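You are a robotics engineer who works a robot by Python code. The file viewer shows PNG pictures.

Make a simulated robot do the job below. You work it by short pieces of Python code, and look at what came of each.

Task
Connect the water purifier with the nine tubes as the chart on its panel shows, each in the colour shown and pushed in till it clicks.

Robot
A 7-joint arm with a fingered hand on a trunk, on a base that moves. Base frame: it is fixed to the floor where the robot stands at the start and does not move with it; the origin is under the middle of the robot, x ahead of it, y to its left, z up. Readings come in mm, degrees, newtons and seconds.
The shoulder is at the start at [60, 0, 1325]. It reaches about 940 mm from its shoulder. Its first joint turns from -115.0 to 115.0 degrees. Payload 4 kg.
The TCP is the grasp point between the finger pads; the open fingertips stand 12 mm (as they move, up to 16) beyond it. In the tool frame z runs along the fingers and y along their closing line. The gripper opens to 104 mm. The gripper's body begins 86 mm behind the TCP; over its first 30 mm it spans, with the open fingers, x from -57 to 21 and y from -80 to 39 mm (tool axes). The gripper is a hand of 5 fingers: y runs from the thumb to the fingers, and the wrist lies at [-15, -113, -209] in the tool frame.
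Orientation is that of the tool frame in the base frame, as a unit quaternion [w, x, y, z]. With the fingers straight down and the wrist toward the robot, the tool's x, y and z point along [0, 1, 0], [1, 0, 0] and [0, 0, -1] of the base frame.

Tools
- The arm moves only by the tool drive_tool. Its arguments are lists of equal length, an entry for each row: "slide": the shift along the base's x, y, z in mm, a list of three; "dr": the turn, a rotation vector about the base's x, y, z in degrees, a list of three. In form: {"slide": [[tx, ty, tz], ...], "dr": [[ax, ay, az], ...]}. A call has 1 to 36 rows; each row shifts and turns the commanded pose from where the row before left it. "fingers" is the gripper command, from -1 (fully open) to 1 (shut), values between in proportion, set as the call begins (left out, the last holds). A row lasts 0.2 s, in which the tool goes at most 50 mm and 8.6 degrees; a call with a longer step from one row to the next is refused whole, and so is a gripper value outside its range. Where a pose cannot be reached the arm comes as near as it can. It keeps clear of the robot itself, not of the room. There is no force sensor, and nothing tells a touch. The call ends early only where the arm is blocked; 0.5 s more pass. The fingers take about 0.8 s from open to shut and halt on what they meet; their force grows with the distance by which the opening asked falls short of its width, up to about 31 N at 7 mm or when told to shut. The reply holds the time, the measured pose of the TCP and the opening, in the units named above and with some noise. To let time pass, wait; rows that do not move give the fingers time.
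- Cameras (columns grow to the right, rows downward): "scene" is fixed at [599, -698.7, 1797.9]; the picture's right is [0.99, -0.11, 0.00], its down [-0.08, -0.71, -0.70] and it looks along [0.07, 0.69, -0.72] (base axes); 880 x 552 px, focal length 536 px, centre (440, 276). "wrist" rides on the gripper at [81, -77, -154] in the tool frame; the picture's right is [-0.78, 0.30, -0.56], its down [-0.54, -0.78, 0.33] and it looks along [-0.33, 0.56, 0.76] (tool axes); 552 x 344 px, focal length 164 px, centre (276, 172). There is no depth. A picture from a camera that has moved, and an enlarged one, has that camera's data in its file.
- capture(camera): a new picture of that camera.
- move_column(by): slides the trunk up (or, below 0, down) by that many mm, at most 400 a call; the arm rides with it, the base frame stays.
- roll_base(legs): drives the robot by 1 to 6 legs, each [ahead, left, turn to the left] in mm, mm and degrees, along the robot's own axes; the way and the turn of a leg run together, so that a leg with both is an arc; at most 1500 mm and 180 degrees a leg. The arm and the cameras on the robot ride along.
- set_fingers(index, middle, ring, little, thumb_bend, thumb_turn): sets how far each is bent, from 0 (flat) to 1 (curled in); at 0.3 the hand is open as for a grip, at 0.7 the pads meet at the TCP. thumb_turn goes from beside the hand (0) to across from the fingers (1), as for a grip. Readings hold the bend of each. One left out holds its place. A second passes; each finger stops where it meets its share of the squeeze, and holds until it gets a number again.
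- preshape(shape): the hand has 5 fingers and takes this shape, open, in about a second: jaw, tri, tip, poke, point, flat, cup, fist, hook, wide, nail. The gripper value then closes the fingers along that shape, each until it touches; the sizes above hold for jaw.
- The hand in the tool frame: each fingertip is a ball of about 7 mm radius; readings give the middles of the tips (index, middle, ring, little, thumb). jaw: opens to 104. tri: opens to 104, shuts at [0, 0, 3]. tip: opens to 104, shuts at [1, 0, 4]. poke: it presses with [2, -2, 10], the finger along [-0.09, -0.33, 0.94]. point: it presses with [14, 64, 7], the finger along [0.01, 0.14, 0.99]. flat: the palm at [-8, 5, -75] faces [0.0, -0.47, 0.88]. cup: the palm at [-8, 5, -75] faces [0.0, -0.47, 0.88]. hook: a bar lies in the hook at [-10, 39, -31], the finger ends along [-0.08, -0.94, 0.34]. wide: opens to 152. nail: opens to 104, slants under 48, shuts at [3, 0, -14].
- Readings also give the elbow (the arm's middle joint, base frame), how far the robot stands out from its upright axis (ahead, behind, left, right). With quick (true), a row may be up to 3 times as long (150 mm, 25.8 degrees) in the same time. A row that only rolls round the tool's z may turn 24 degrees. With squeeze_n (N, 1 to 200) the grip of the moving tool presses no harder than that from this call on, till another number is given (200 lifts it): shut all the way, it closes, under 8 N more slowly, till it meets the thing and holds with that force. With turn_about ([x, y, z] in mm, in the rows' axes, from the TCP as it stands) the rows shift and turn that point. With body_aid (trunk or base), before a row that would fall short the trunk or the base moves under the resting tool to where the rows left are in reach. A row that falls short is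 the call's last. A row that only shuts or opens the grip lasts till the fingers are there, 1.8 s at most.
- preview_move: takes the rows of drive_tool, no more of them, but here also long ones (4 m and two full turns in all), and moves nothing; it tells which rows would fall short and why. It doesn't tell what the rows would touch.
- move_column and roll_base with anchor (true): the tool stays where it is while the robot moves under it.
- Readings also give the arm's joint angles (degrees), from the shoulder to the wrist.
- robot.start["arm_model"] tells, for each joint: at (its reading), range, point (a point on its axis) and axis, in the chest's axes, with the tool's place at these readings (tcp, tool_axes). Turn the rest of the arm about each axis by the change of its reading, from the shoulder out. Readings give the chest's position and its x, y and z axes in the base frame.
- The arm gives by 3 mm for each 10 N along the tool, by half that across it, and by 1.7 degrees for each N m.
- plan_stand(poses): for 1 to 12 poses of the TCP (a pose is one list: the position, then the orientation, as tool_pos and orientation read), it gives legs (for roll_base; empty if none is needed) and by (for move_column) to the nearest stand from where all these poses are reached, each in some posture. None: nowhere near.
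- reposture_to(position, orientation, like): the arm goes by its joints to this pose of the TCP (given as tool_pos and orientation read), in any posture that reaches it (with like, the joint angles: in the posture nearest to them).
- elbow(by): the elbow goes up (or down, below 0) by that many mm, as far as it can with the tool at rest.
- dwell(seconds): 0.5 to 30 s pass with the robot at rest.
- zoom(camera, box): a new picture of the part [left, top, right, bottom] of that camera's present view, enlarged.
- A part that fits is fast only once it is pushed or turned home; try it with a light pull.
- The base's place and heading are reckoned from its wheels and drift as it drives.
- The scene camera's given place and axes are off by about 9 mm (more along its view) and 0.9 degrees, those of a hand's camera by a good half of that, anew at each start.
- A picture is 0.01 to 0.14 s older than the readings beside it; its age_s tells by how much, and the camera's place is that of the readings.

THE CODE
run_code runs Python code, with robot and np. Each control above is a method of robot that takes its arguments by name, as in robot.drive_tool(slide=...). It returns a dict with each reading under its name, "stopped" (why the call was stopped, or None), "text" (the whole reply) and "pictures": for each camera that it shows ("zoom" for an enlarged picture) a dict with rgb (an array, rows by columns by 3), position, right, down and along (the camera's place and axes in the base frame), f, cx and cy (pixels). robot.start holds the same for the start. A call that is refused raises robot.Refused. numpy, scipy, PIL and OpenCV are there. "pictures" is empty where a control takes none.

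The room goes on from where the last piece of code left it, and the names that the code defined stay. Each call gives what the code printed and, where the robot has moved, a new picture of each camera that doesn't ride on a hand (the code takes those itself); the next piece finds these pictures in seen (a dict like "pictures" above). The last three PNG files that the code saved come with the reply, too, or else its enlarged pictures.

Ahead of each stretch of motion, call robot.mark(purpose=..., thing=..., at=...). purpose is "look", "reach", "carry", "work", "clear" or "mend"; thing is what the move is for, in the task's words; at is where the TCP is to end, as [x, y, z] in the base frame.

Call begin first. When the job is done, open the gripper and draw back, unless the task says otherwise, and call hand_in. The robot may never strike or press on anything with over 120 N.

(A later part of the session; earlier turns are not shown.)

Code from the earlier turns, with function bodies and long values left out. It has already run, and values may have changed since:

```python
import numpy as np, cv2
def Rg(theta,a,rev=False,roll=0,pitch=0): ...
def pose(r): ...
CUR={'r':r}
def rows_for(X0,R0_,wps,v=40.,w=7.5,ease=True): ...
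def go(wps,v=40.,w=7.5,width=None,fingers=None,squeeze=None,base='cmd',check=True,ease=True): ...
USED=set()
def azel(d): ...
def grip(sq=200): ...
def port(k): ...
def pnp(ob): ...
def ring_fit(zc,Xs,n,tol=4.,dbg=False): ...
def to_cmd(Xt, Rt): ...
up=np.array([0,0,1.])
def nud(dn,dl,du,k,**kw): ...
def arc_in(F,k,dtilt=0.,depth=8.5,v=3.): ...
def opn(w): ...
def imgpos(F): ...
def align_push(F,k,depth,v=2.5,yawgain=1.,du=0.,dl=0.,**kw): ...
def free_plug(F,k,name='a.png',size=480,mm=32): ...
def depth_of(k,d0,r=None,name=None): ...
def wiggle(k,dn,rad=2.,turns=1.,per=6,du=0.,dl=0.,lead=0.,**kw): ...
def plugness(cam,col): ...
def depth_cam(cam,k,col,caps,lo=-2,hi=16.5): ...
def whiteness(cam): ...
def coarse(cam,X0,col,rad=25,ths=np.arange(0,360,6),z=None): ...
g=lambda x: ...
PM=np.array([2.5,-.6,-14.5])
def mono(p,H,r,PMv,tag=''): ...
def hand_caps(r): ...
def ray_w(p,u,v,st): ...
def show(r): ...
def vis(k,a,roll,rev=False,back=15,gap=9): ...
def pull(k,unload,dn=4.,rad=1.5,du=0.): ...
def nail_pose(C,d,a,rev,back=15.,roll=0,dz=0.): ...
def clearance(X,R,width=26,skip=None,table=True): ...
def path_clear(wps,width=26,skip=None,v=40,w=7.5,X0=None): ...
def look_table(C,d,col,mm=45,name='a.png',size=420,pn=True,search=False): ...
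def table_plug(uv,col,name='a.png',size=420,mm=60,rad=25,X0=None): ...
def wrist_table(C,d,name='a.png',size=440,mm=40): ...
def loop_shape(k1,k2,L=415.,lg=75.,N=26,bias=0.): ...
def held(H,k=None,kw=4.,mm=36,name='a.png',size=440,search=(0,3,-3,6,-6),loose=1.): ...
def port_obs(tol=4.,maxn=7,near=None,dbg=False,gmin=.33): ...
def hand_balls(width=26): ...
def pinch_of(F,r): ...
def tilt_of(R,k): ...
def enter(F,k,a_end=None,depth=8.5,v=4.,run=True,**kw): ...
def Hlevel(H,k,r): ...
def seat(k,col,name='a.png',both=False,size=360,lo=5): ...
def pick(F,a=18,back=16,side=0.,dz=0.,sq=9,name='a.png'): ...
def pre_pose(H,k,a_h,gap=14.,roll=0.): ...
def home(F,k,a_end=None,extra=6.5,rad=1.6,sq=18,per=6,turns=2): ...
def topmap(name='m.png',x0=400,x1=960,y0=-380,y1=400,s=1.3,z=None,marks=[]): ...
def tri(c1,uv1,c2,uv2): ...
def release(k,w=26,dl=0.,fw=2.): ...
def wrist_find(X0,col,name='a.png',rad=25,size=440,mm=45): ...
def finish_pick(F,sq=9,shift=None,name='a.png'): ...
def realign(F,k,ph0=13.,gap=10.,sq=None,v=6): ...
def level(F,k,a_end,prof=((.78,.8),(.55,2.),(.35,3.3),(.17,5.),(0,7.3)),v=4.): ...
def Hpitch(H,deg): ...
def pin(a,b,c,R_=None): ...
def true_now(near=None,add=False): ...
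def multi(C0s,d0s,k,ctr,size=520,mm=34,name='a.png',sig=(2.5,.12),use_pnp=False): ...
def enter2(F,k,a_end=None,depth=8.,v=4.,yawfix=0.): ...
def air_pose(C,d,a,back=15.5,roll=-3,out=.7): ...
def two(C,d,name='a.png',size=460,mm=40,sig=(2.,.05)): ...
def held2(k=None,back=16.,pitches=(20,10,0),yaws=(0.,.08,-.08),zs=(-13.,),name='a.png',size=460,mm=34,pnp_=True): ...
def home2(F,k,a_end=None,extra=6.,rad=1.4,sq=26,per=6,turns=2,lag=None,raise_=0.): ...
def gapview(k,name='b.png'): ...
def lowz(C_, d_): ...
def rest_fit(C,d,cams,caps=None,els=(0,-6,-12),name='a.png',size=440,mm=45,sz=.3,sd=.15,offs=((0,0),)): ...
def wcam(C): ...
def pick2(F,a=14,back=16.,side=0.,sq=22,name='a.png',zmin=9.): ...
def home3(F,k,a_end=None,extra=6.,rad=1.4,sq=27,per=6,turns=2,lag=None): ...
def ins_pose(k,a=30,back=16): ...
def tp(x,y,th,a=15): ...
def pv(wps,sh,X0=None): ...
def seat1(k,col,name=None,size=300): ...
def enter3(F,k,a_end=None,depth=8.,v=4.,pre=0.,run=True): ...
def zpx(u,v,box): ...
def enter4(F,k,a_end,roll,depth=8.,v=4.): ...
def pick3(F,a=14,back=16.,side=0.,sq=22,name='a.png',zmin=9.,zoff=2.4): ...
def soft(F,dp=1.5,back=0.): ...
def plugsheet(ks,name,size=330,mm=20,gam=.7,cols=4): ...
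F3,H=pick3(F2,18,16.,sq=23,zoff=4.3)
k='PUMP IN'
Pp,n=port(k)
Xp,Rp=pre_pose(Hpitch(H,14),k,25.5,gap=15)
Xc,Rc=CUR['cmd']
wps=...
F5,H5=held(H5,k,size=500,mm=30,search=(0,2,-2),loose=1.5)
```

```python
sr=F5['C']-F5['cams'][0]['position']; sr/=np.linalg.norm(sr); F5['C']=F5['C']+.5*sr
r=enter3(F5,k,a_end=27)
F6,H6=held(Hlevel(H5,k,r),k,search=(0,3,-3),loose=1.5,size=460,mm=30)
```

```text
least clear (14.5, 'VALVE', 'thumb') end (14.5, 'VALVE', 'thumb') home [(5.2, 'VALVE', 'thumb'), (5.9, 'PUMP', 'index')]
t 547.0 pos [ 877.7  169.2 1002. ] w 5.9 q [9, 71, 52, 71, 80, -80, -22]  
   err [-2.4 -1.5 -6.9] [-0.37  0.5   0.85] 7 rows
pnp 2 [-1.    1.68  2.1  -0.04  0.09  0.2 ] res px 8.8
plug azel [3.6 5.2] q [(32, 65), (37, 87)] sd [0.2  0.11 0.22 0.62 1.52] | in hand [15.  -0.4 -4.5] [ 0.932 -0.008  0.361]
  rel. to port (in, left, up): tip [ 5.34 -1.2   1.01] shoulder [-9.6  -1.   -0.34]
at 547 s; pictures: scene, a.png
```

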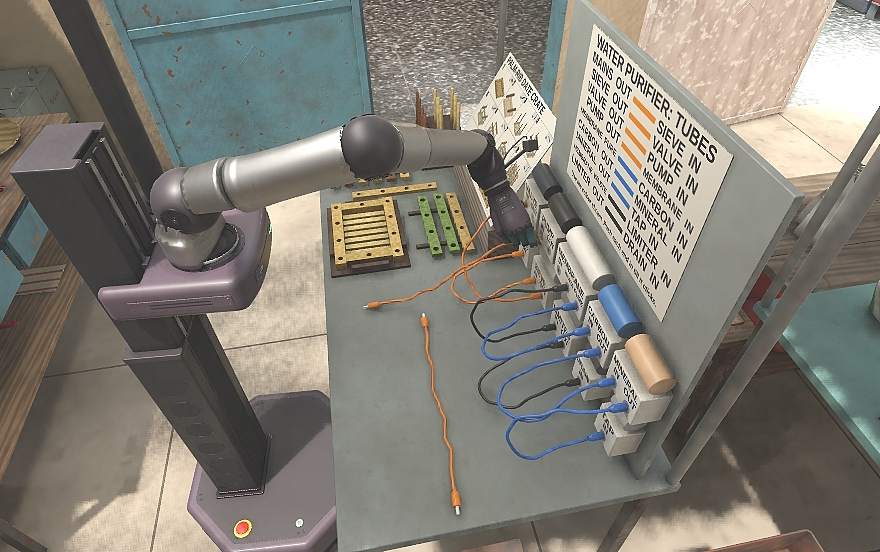

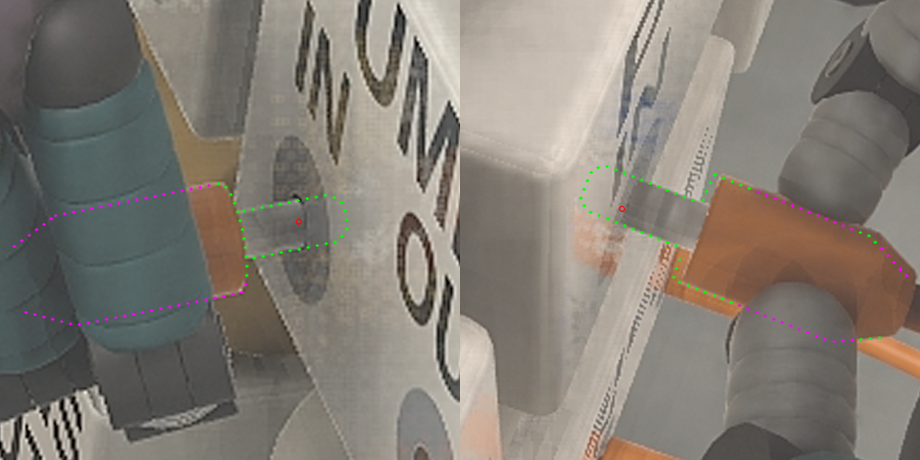

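```python
r=home3(soft(F6,2.,.5),k,a_end=30,lag=1.7,sq=28,extra=6.5); res=seat(k,'O',name=None); gapview(k)
```

```text
clear at home [(3.8, 'VALVE', 'thumb'), (4.4, 'PUMP', 'thumb'), (30.0, 'VALVE can', 'thumb')]
t 550.5 w 5.6 lag n,l,u [-4.8 -0.8 -8.1] None
PUMP IN depth scene nan (0.00) wrist 16.23 (0.59)
at 551 s; pictures: scene, b.png
```

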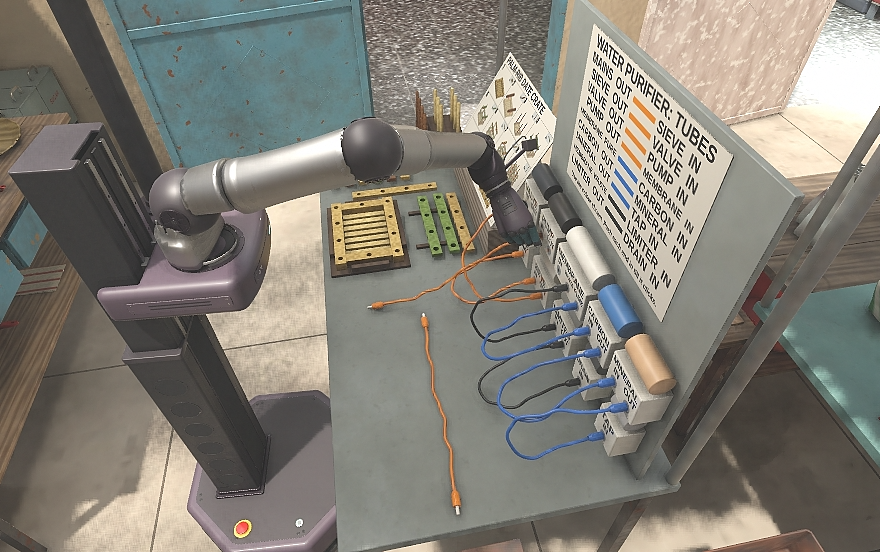

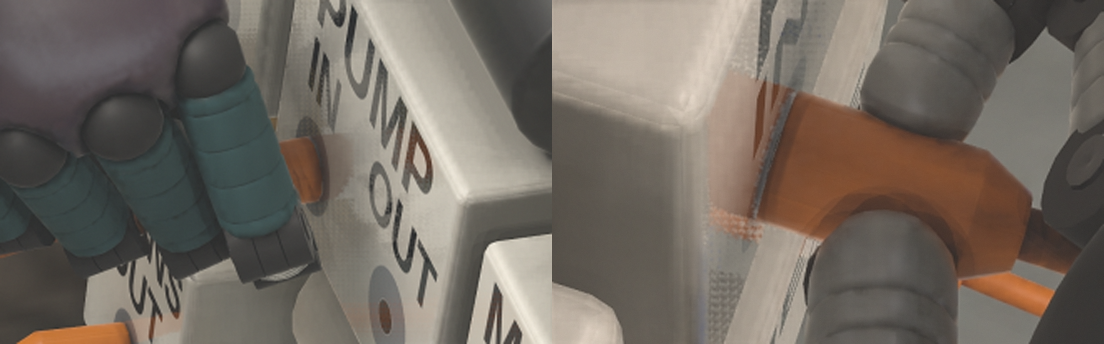

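```python
r=pull(k,6.,5.,rad=.9,du=-1.); gapview(k); plugsheet([k],'a.png',size=440,cols=1,gam=.9)
```

```text
t 552.3 w 4.9 lag n,l,u [ 1.6 -0.2 -6.2] None
at 552 s; pictures: scene, b.png, a.png
```

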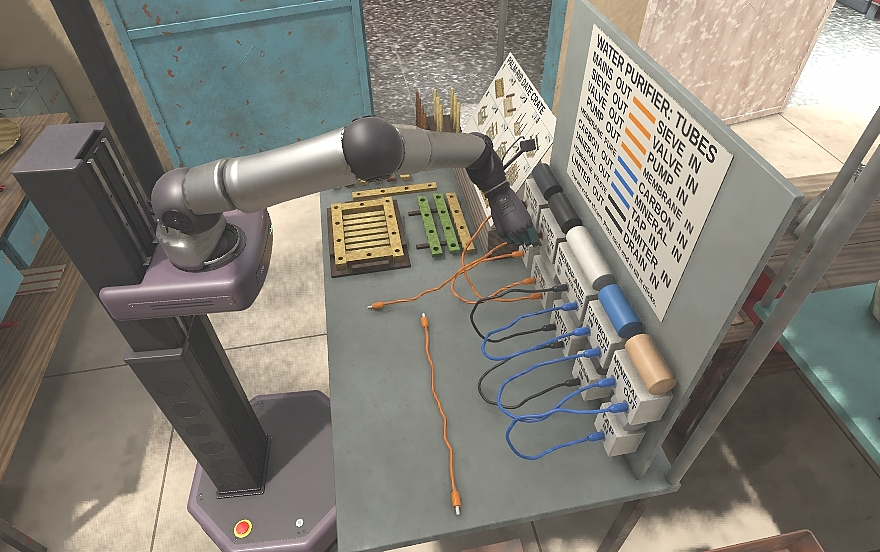

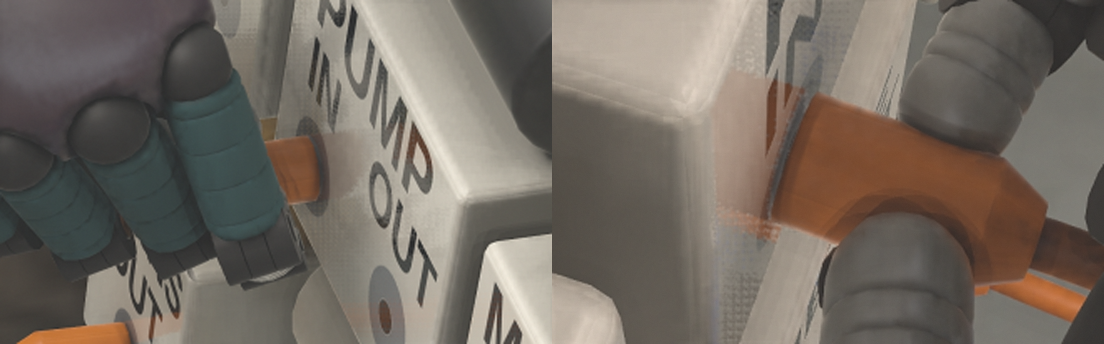

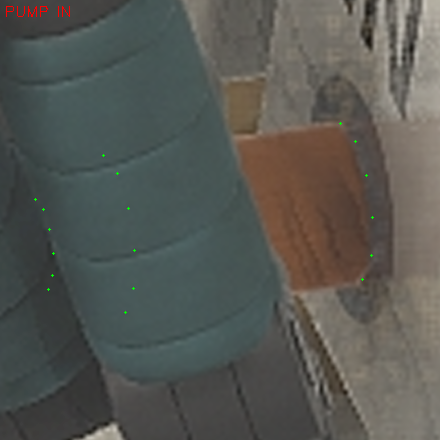

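```python
USED.add(k); kp=k
k='MEMBRANE WASTE'; Pp,n=port(k); l=np.cross(up,n)
Rw=Rg(azel(n)[0],29,False,-5); Xw=Pp-(1.5+17.5)*n-Rw@(PM+[0,0,.5]); print(Xw,clearance(Xw,Rw,21,skip=k),clearance(Xw+3*n,Rw,10,skip=k))
off=np.array([.6,1.5,5.2])
w0=release(kp,22,dl=0,fw=2.5)
robot.mark(purpose='mend',thing='black tube in MEMBRANE WASTE: press it fully home',at=Xw.round().tolist())
hv=Xw-12*n+24*up+off
wps=[w0,((w0[0]+hv)/2+[-8,0,14],Rw),(hv+[-2,3,6],Rw),(hv,Rw)]
print(path_clear(wps,22,skip=kp))
go(wps,v=34)
r,nu=true_now(near=Pp); X,R=pose(r); print('off target',(X-(hv-off))@np.array([n,l,up]).T)
F,Hh=multi([Pp-1.5*n],[n],k,Pp-12*n,use_pnp=True,mm=40)
```

```text
[ 895.69391503    9.30363117 1001.79003578] [(0.6, 'plug MEMBRANE PURE', 'index'), (10.5, 'MEMBRANE', 'index'), (34.9, 'MEMBRANE can', 'index')] [(4.7, 'plug MEMBRANE PURE', 'middle'), (7.5, 'MEMBRANE', 'index'), (32.1, 'MEMBRANE can', 'index')]
t 553.3 pos [ 887.3  169.5 1003.1] w 25.6 q [9, 72, 52, 72, 76, -78, -18]  
   err [ 0.6 -1.3 -5.5] [-0.3   0.23  0.65] 1 rows
[(11.6, 'VALVE', 'thumb', 0), (12.7, 'PUMP', 'thumb', 0), (19.7, 'plug MEMBRANE WASTE', 'thumb', 6), (21.8, 'MEMBRANE', 'index', 6)]
t 555.5 pos [ 883.5    7.7 1025.5] w 22.0 q [26, 66, 49, 81, 72, -69, -26]  
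   err [-0.8 -2.2 -5.5] [-0.14  0.09  0.84] 8 rows
pnp 2 [-1.41  0.85 -0.46 -0.01  0.   -0.01] res px 0.1
off target [-0.07837262  2.01440842  0.13545475]
pnp 2 [-1.39  0.83 -0.56 -0.01  0.   -0.01] res px 0.1
azel [2.7 1. ] [(30, 79), (84, 139)] in hand [16.9 -0.5 21.6] [0.882 0.046 0.469] axis pt [-9.2 -1.9  7.7]
tip [13.81 -0.23  0.17] shoulder [-1.18  0.19 -0.1 ]
at 556 s; pictures: scene, a.png
```

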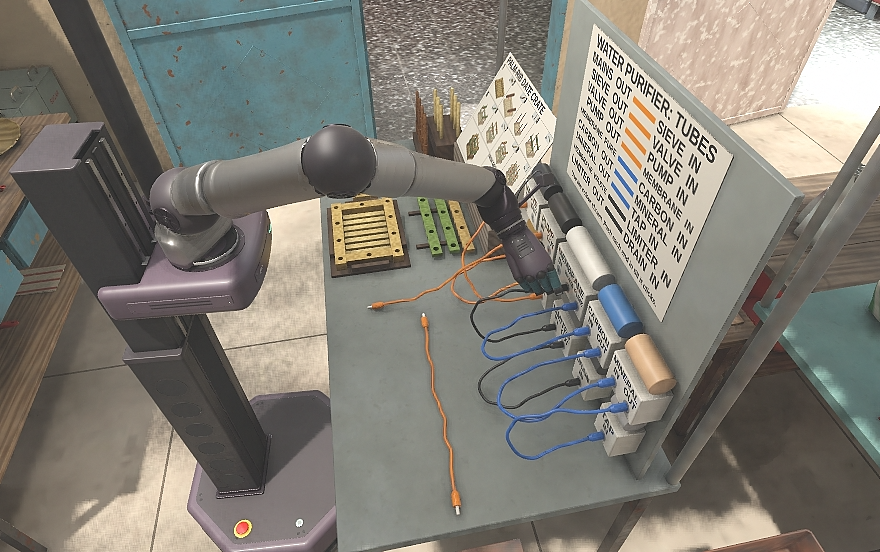

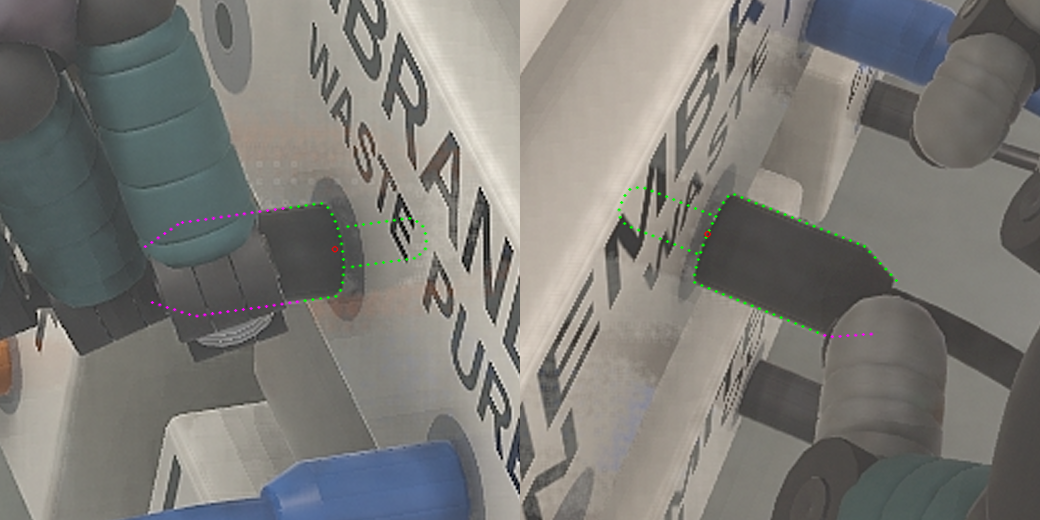

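```python
Xa,Ra=to_cmd(Xw+1.*l+.5*n,Rw)
go([(Xa-3*n+7*up,Ra),(Xa,Ra)],v=10,check=False); r=grip(12)
F,Hh=multi([Pp-1.3*n],[n],k,Pp-12*n,use_pnp=True,mm=30)
```

```text
t 557.7 pos [ 896.4    8.3 1001.8] w 22.0 q [23, 69, 47, 76, 70, -69, -25]  
   err [-0.5 -1.6 -5.2] [-0.16  0.01  0.93] 5 rows
t 559.3 pos [ 896.3    8.2 1001.6] w 8.9 q [23, 69, 47, 76, 70, -69, -25]  
   tips [3.8, 11.8, -13.3] [3.8, -13.2, -14.9]
pnp 2 [-1.29  0.9  -0.08 -0.01  0.01  0.01] res px 0.2
azel [2.5 0.2] [(26, 70), (68, 123)] in hand [17.9  0.6 -5.6] [0.874 0.033 0.485] axis pt [  2.4  -0.  -14.3]
tip [13.97 -0.48 -0.12] shoulder [-1.02  0.02 -0.18]
at 559 s; pictures: scene, a.png
```

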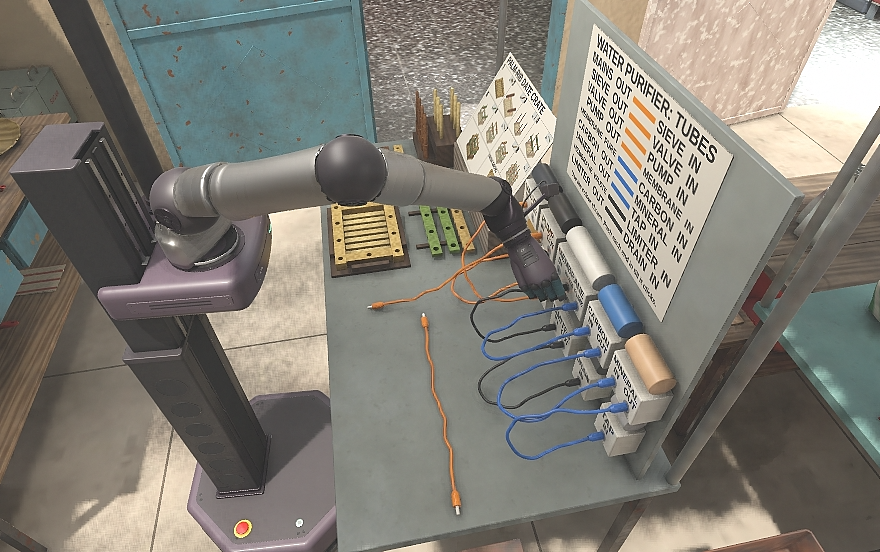

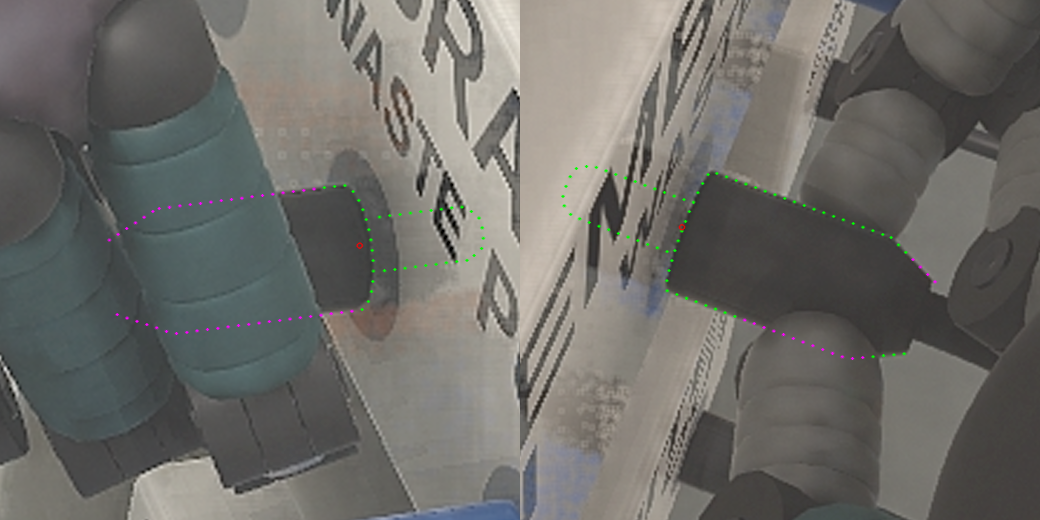

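```python
r=wiggle(k,8.,rad=1.1,turns=1.5,du=-1.2,lead=.15,fingers=1,squeeze_n=29); gapview(k); plugsheet([k],'a.png',size=440,cols=1,gam=.7)
```

```text
t 561.5 w 8.0 lag n,l,u [-5.9 -1.6 -5.6] None
at 562 s; pictures: scene, b.png, a.png
```

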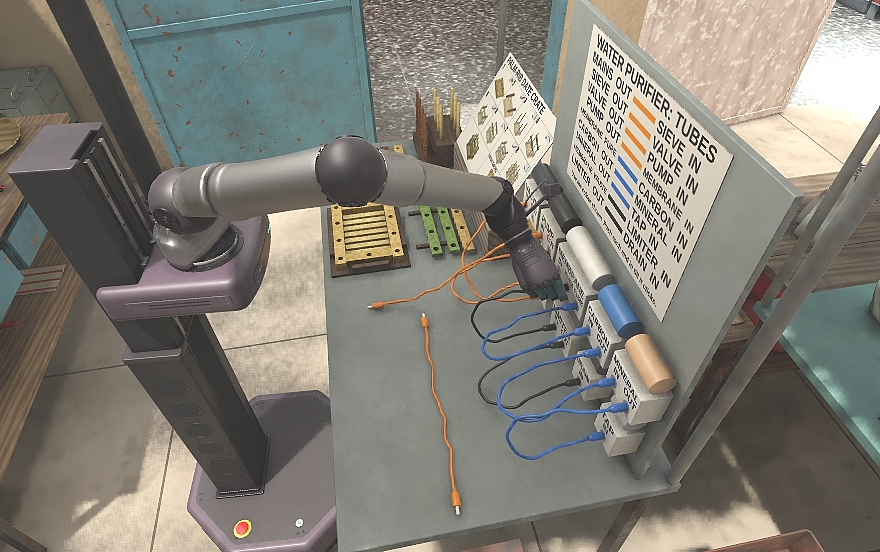

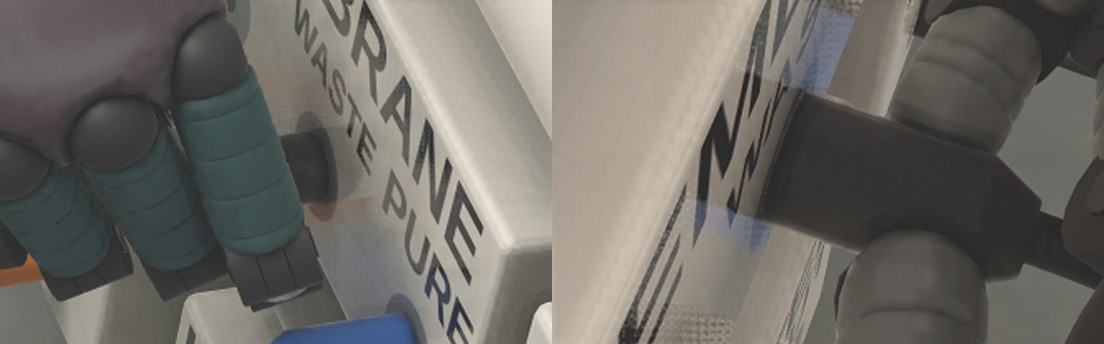

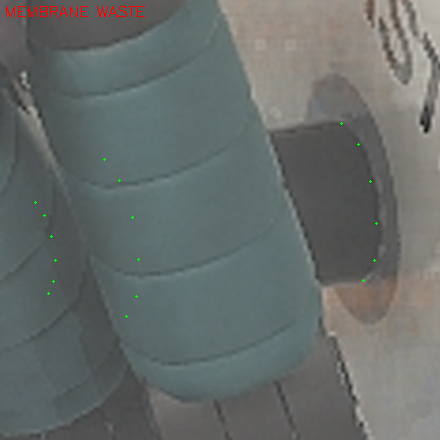

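```python
r=pull(k,6.8,4.7,rad=.9,du=1.); gapview(k); plugsheet([k],'a.png',size=440,cols=1,gam=.7)
```

```text
t 563.4 w 6.9 lag n,l,u [ 2.5  0.1 -5.3] None
at 563 s; pictures: scene, b.png, a.png
```

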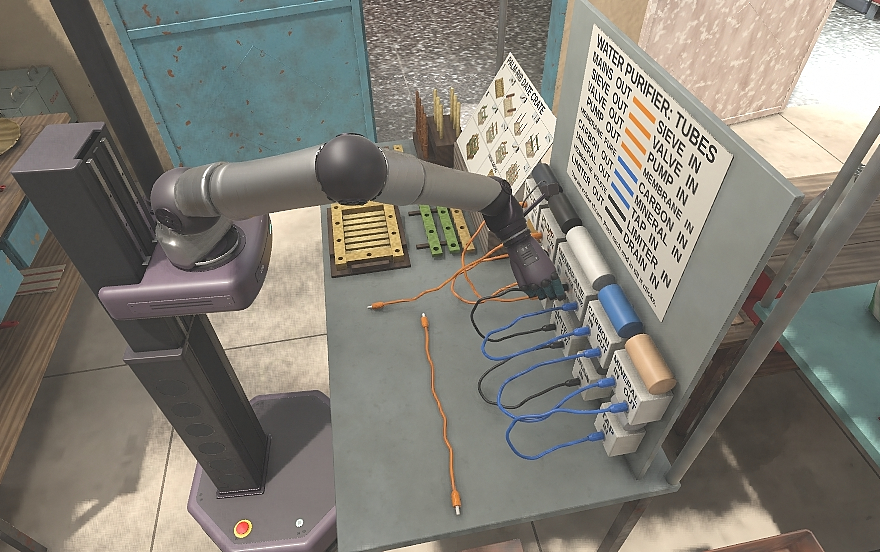

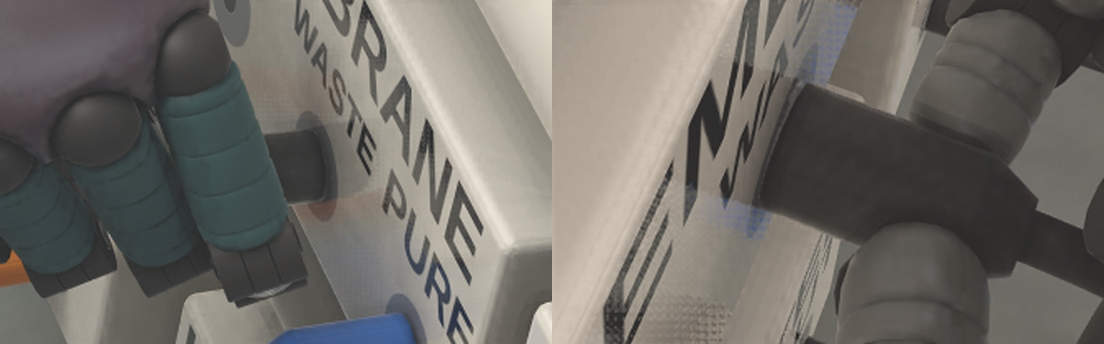

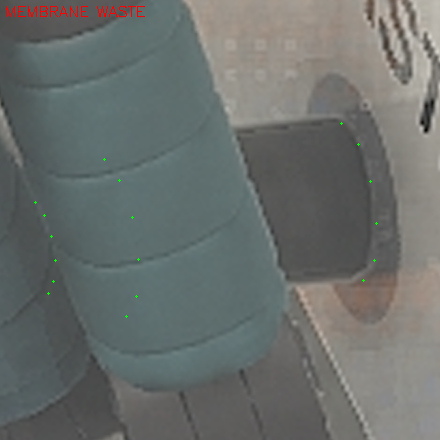

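```python
Ff=table_plug((377,305),'O',name=None); Ff=rest_fit(Ff['C'],Ff['d'],Ff['cams'],mm=60,name='c.png')
Xg,Rgr=air_pose(Ff['C'],Ff['d'],18,back=16,out=.3); print(Xg)
Xc,Rc=CUR['cmd']; w0=(Xc-12*n+28*up+3*l,Rc); th=azel(Ff['d'])[0]%360
wps=[w0,(np.array([790,60,1060.]),Rg(36,26,False,0)),(np.array([630,150,980.]),Rg(112,20,False,-1)),(Xg+[14,-2,78],Rg(th-12,18,False,-3)),(Xg+[0,0,33],Rgr)]
print(path_clear(wps,22,skip=k))
sl_,dr=rows_for(Xc,Rc,wps,38,8.2); print(len(sl_)); t_=robot.preview_move(slide=sl_.tolist(),dr=dr.tolist())['text']; print(t_)
if t_.startswith('every'):
    go([(Xc+5.5*n,Rc)],check=False)
    w0=release(k,21,dl=1.5,fw=-1.5); wps[0]=(w0[0]+3*l,w0[1])
    robot.mark(purpose='reach',thing='orange tube (second end, for VALVE OUT)',at=Xg.round().tolist())
    go(wps,v=38,w=8.2,width=26)
    cams,caps=wcam(Ff['C']-5*Ff['d'])
    F2=rest_fit(Ff['C'],Ff['d'],cams,caps,els=(azel(Ff['d'])[1],),sz=.6,sd=.04,offs=((0,0),(-3,0),(3,0),(0,3),(0,-3))); plugsheet([k,'PUMP IN'],'b.png',size=440,cols=2,gam=.75)
```

```text
plug [507.3 195.9 808. ] [-175.3    0. ] [(40, 153)] 2.79
plug [506.7 194.9 808.3] [172.2 -19.4] [(80, 142)]
[519.84376812 194.4210457  799.37582833]
[(13.5, 'plug MEMBRANE PURE', 'index', 0), (16.3, 'MEMBRANE', 'thumb', 0), (36.6, 'MEMBRANE can', 'index', 0), (43.5, 'table', 'ring', 24)]
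23
every row is in reach
fingertips at the last pose, as now bent (base frame): [[521.0, 203.0, 841.0], [544.0, 185.0, 880.0], [561.0, 180.0, 881.0], [574.0, 178.0, 882.0], [518.0, 180.0, 843.0]]
t 564.1 pos [ 897.8    8.2 1001. ] w 6.9 q [24, 70, 48, 76, 70, -69, -26]  
   err [-1.1 -1.8 -5.8] [-0.11  0.23  0.7 ] 1 rows
t 565.6 pos [ 897.    10.1 1002.4] w 22.1 q [23, 69, 48, 76, 70, -70, -26]  
   err [-0.3 -1.3 -4.4] [-0.16  0.01  0.93] 1 rows
t 571.7 pos [519.8 193.5 826.3] w 24.9 q [38, 78, 36, 107, -1, 27, -98]  
   err [-0.  -0.9 -6.1] [0.16 0.05 0.55] 24 rows
plug [508.3 196.8 808.4] [171.8 -19.7] [(84, 121)]
at 572 s; pictures: scene, c.png, a.png, b.png
```

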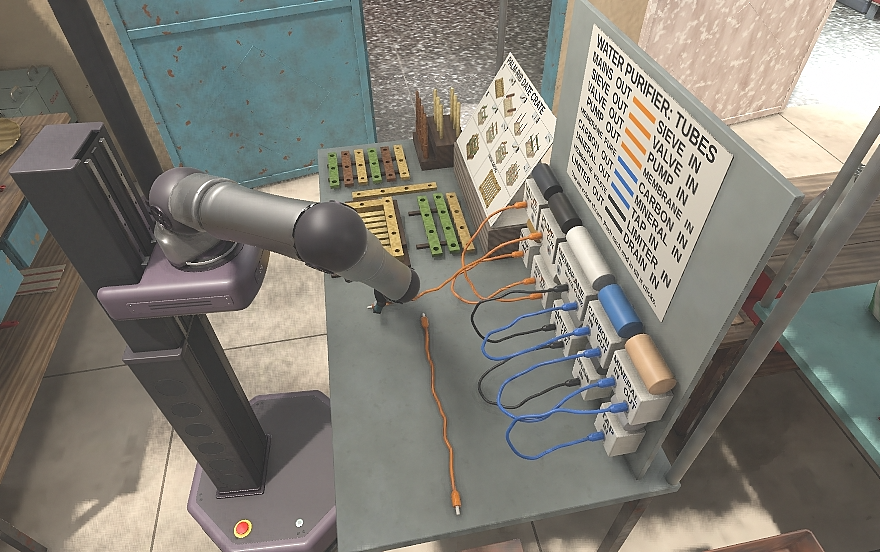

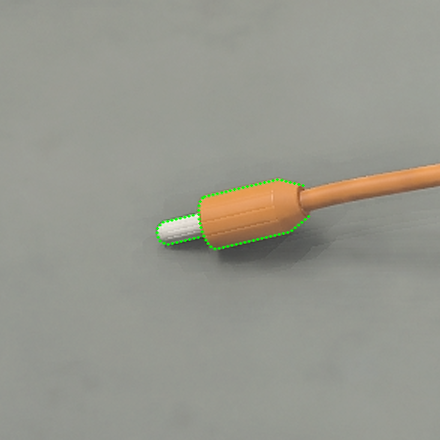

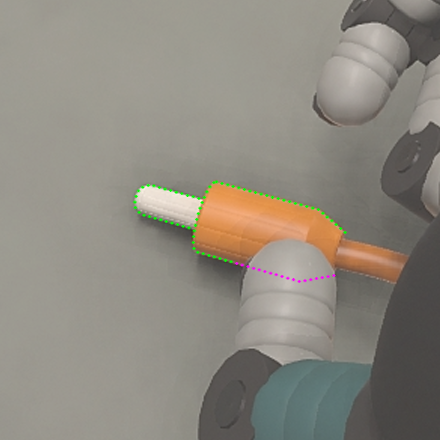

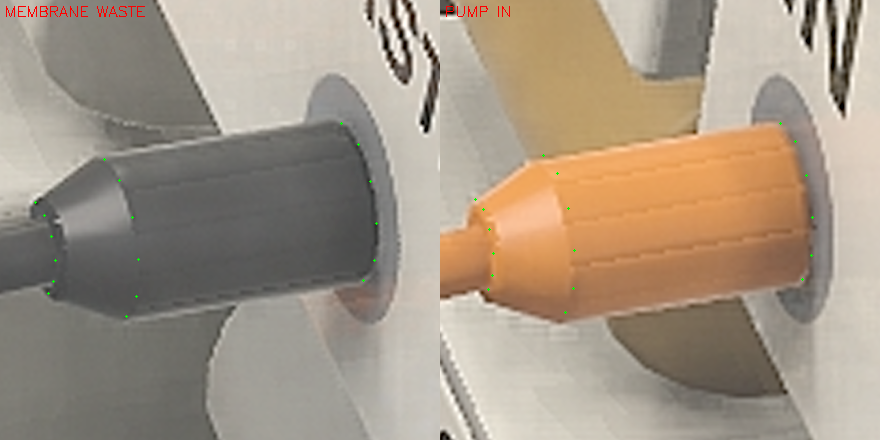

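```python
F3,H=pick3(F2,6,16.,sq=24,zoff=4.6)
k='VALVE OUT'; Pp,n=port(k); l=np.cross(up,n)
for roll in (14,18,22):
    Rh=Rg(azel(n)[0],29,False,roll); Xh=Pp-14*n-Rh@PM; print(roll,clearance(Xh,Rh,10),clearance(Xh,Rh,21)[:2])
```

```text
target z 799.5
t 573.2 pos [523.6 194.8 798. ] w 24.9 q [42, 82, 36, 112, -6, 10, -104]  
   err [-0.8 -0.1 -6.1] [-0.24  0.11  0.74] 5 rows
t 575.0 pos [523.6 194.7 797.8] w 10.0 q [42, 82, 36, 112, -6, 10, -104]  
   tips [2.8, 11.1, -14.1] [3.3, -14.4, -16.2]
t 575.8 pos [523.6 194.7 797.8] w 8.6 q [42, 82, 36, 112, -6, 10, -104]  
   tips [3.3, 9.9, -14.1] [3.1, -12.9, -15.7]
azel [174.1 -19.9] [(2, 15), (82, 118)] in hand [15.4 -0.6 -7.9] [ 0.899 -0.051  0.435] pitch 25.8 axis pt [  2.4   0.1 -14.1] back 14.5
14 [(3.7, 'plug VALVE IN', 'thumb'), (5.3, 'VALVE', 'index'), (7.3, 'PUMP', 'index')] [(0.3, 'plug VALVE IN', 'thumb'), (2.9, 'plug PUMP IN', 'index')]
18 [(5.0, 'plug PUMP IN', 'index'), (5.3, 'VALVE', 'index'), (5.6, 'plug VALVE IN', 'thumb')] [(-0.1, 'plug PUMP IN', 'index'), (2.8, 'plug VALVE IN', 'thumb')]
22 [(2.6, 'plug PUMP IN', 'index'), (5.3, 'VALVE', 'index'), (7.5, 'PUMP', 'index')] [(-2.8, 'plug PUMP IN', 'index'), (5.3, 'VALVE', 'index')]
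at 576 s; pictures: scene, a.png
```

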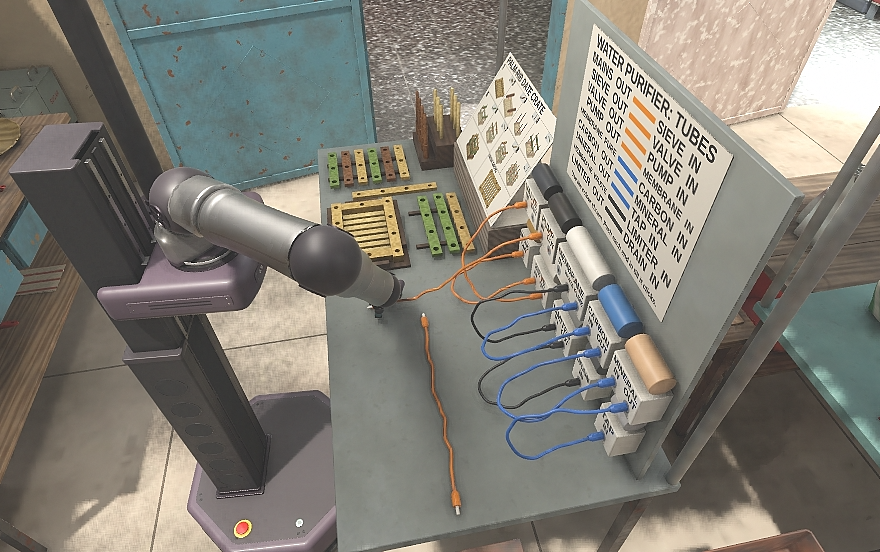

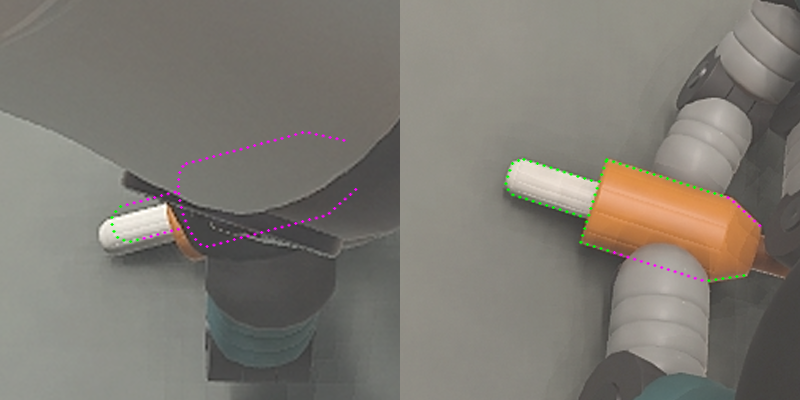

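```python
Hh=Hpitch(H,21); Xp,Rp=pre_pose(Hh,k,27,gap=16,roll=16)
robot.mark(purpose='carry',thing='orange tube to VALVE OUT',at=Xp.round().tolist())
Xc,Rc=CUR['cmd']
wps=[(Xc+[2,0,18],Rc),(np.array([565,245,905.]),Rg(135,22,False,-2)),(np.array([660,290,1005.]),Rg(80,32,False,2)),(np.array([780,258,1040.]),Rg(24,33,False,10)),(Xp-14*n+14*up+1*l,Rp),(Xp+4.5*up+1.5*l,Rp)]
print(Xp,path_clear(wps,10,v=32,w=8))
go(wps,v=32,w=8)
F5,H5=held2(k,back=15,pitches=(25,17,9),yaws=(0,-.08),size=500)
```

```text
[851.66459665 236.92725599 998.91804898] [(15.4, 'plug VALVE IN', 'thumb', 24), (24.3, 'plug PUMP IN', 'index', 24), (28.8, 'table', 'middle', 0), (35.7, 'VALVE', 'thumb', 24)]
t 581.4 pos [849.7 237.8 997.4] w 8.4 q [16, 83, 77, 77, 69, -87, -20]  
   err [-1.9 -0.6 -6. ] [-0.35 -0.05  0.78] 25 rows
pnp 3 [-0.34  0.97 -1.34  0.   -0.01 -0.05] res px 0.3
azel [4.6 5.2] [(57, 76), (90, 107)] in hand [ 17.1  -1.3 -10.6] [ 0.929 -0.037  0.369] pitch 21.7 axis pt [  3.1  -0.7 -16.1] back 15.0
  rel. to port: tip [-16.66   3.96  -0.34] shoulder [-31.6    3.89  -1.69]
at 581 s; pictures: scene, a.png
```

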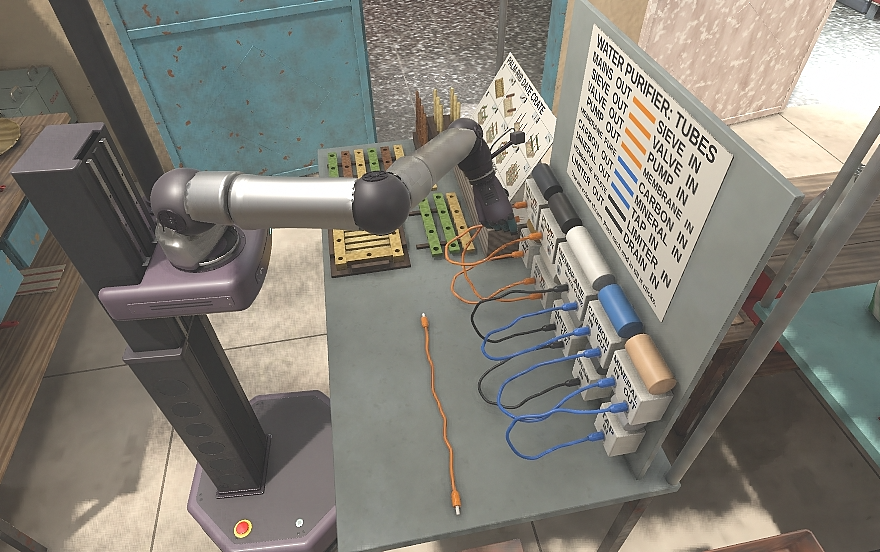

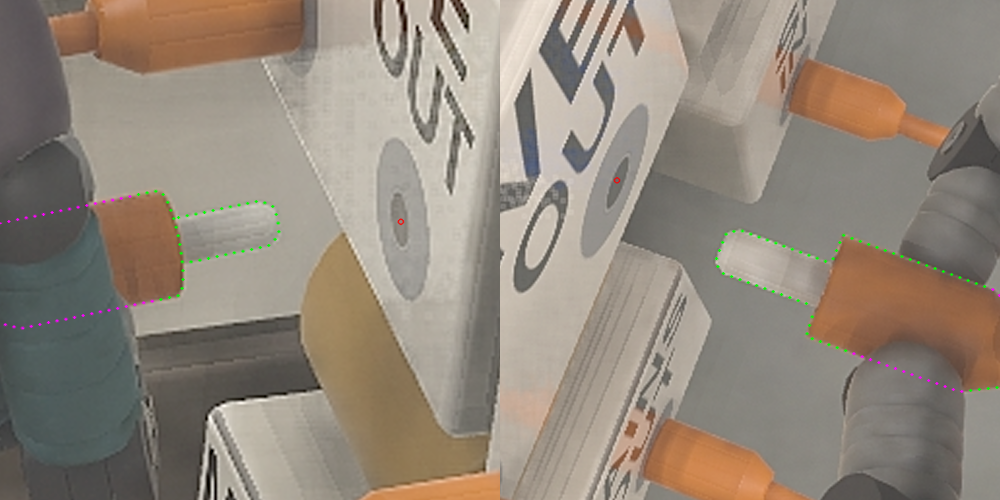

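```python
robot.mark(purpose='work',thing='push orange tube into VALVE OUT',at=(Xp+31*n).round().tolist())
r=realign(F5,k,12.,6.5)
F5,H5=held(H5,k,size=500,mm=30,search=(0,2,-2),loose=1.5)
```

```text
tilt 26.6617293641068 [(6.7, 'plug VALVE IN', 'thumb'), (13.6, 'plug PUMP IN', 'index'), (26.9, 'VALVE', 'thumb')]
t 583.4 pos [860.9 234.2 997.1] w 8.4 q [16, 83, 77, 74, 69, -86, -21]  
   err [-1.1 -1.2 -6.7] [-0.39 -0.    0.68] 4 rows
pnp 3 [-0.64  0.07 -0.66 -0.01 -0.   -0.02] res px 0.2
plug azel [3.8 3.7] q [(38, 75), (80, 108)] sd [0.1  0.07 0.17 0.32 0.87] | in hand [ 17.1  -1.3 -10.6] [ 0.92  -0.024  0.39 ]
  rel. to port (in, left, up): tip [-6.13 -1.74  0.01] shoulder [-21.1   -1.6   -0.96]
at 583 s; pictures: scene, a.png
```

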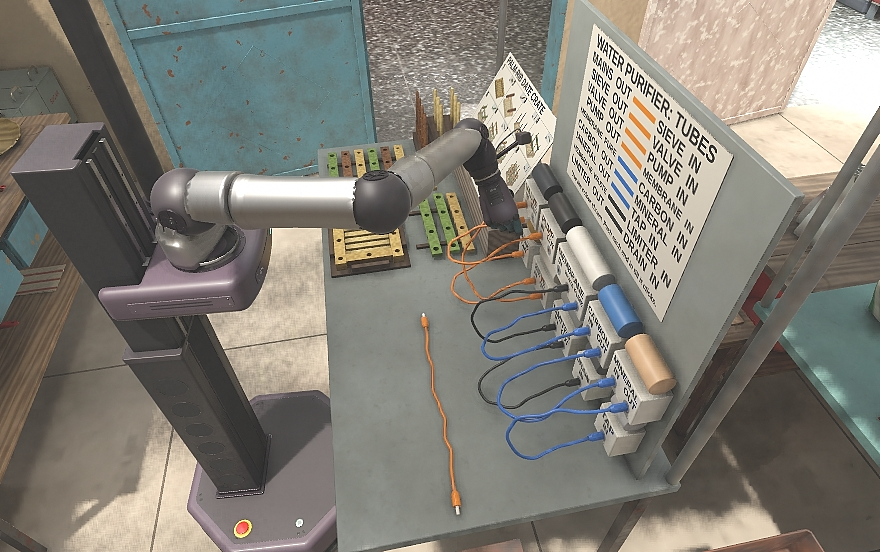

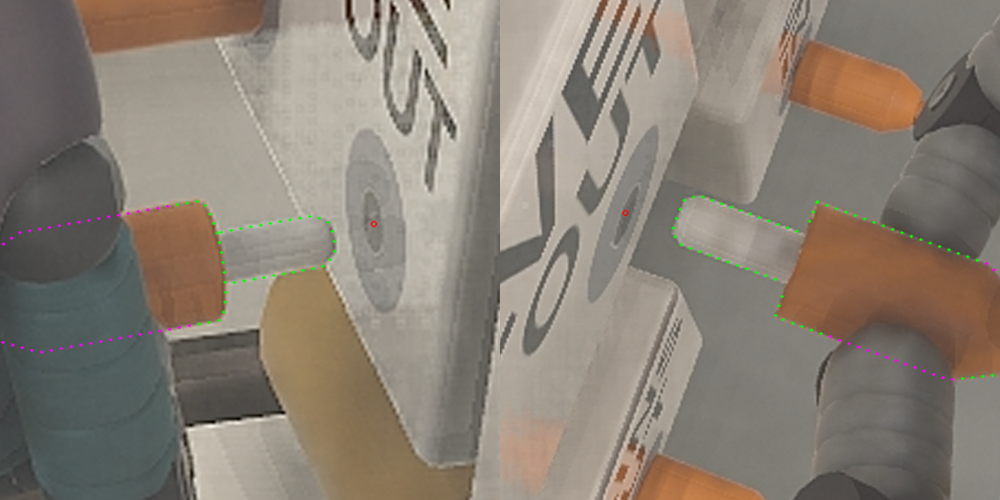

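```python
F5['C']=F5['C']+.35*l
r=enter4(F5,k,28,16)
F6,H6=held(Hlevel(H5,k,r),k,search=(0,3,-3),loose=1.5,size=460,mm=30)
```

```text
turn [ 0.2 -1.1 -0.8]
least clear (3.4, 'plug VALVE IN', 'thumb') home [(2.9, 'VALVE', 'thumb'), (3.6, 'plug VALVE IN', 'thumb'), (5.2, 'plug PUMP IN', 'index')]
t 585.1 pos [873.5 236.5 998.8] w 8.4 q [14, 84, 77, 72, 68, -85, -21]  
   err [-2.8 -1.  -7. ] [-0.26  0.15  0.86] 6 rows
pnp 1 [-1.47  0.52 -0.66 -0.01  0.01  0.  ] res px 0.1
plug azel [4.1 3. ] q [(39, 75), (65, 116)] sd [0.13 0.09 0.19 0.46 1.09] | in hand [ 16.4  -1.5 -10.6] [ 0.907 -0.031  0.42 ]
  rel. to port (in, left, up): tip [ 5.27 -0.13  0.4 ] shoulder [-9.71 -0.07 -0.38]
at 585 s; pictures: scene, a.png
```

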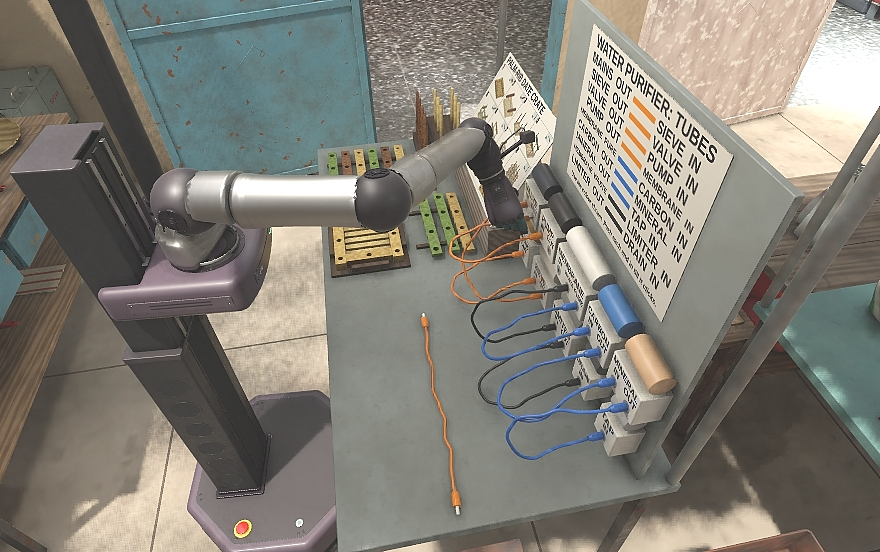

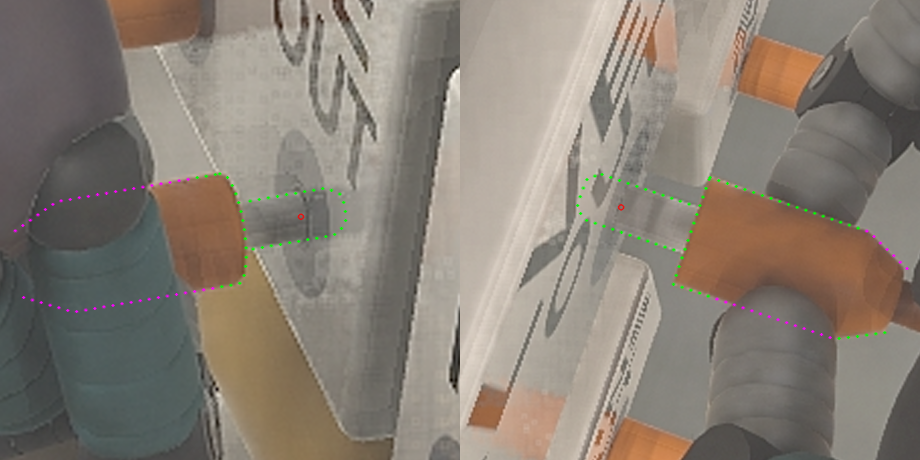

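```python
r=home3(soft(F6,1.,0),k,a_end=None,lag=1.7,sq=28,extra=6.5,rad=1.2); gapview(k); plugsheet([k],'a.png',size=440,cols=1,gam=.85)
```

```text
clear at home [(1.9, 'plug VALVE IN', 'thumb'), (2.1, 'VALVE', 'thumb'), (3.0, 'plug PUMP IN', 'index')]
t 588.7 w 8.8 lag n,l,u [-6.  -0.4 -5.5] None
at 589 s; pictures: scene, b.png, a.png
```

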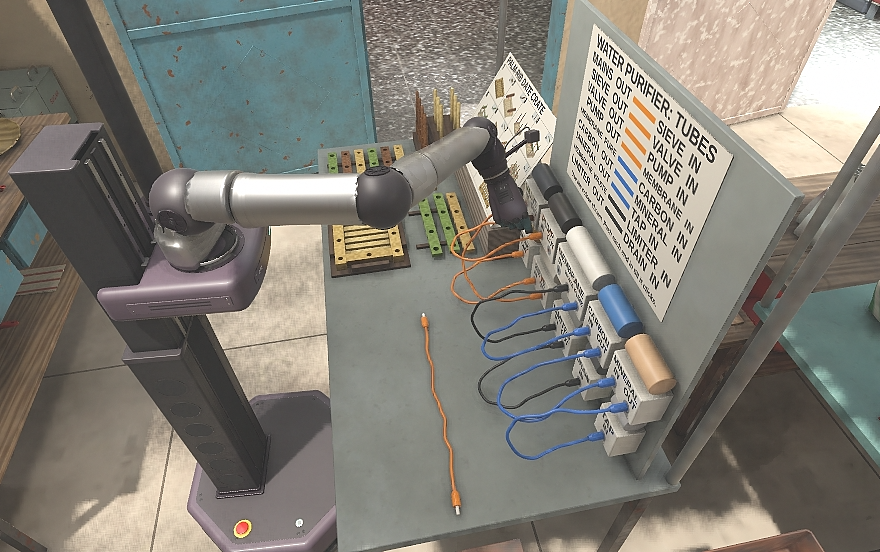

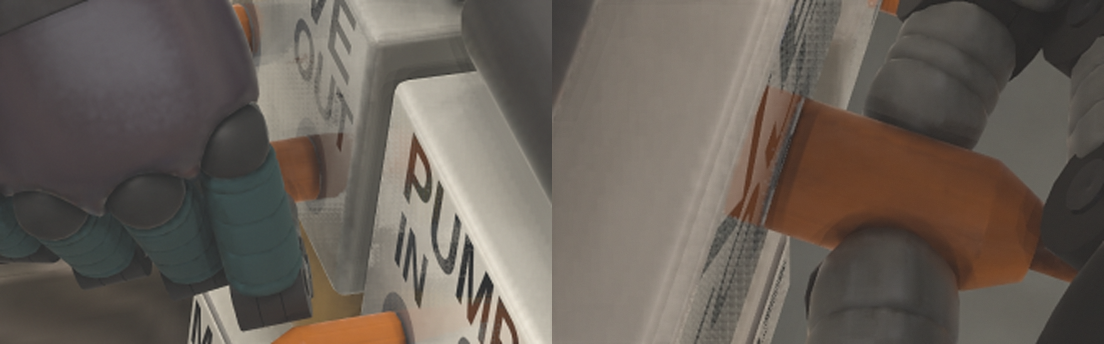

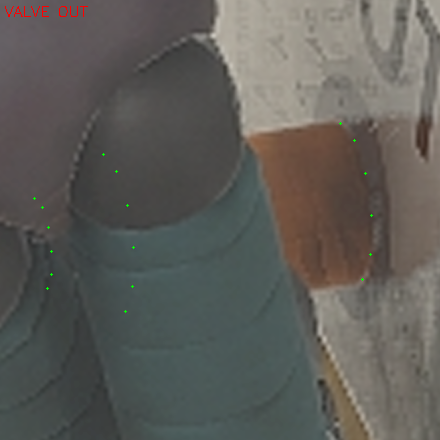

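```python
r=pull(k,6.8,5.,rad=.8,du=.3); gapview(k); plugsheet([k],'a.png',size=440,cols=1,gam=.85)
Ff=table_plug((425,319),'O',name='c.png')
```

```text
t 590.4 w 7.3 lag n,l,u [ 2.5 -0.8 -5.6] None
plug [628.1 142.  808. ] [92.3 -0.1] [(79, 124)] 2.8
at 590 s; pictures: scene, b.png, a.png, c.png
```

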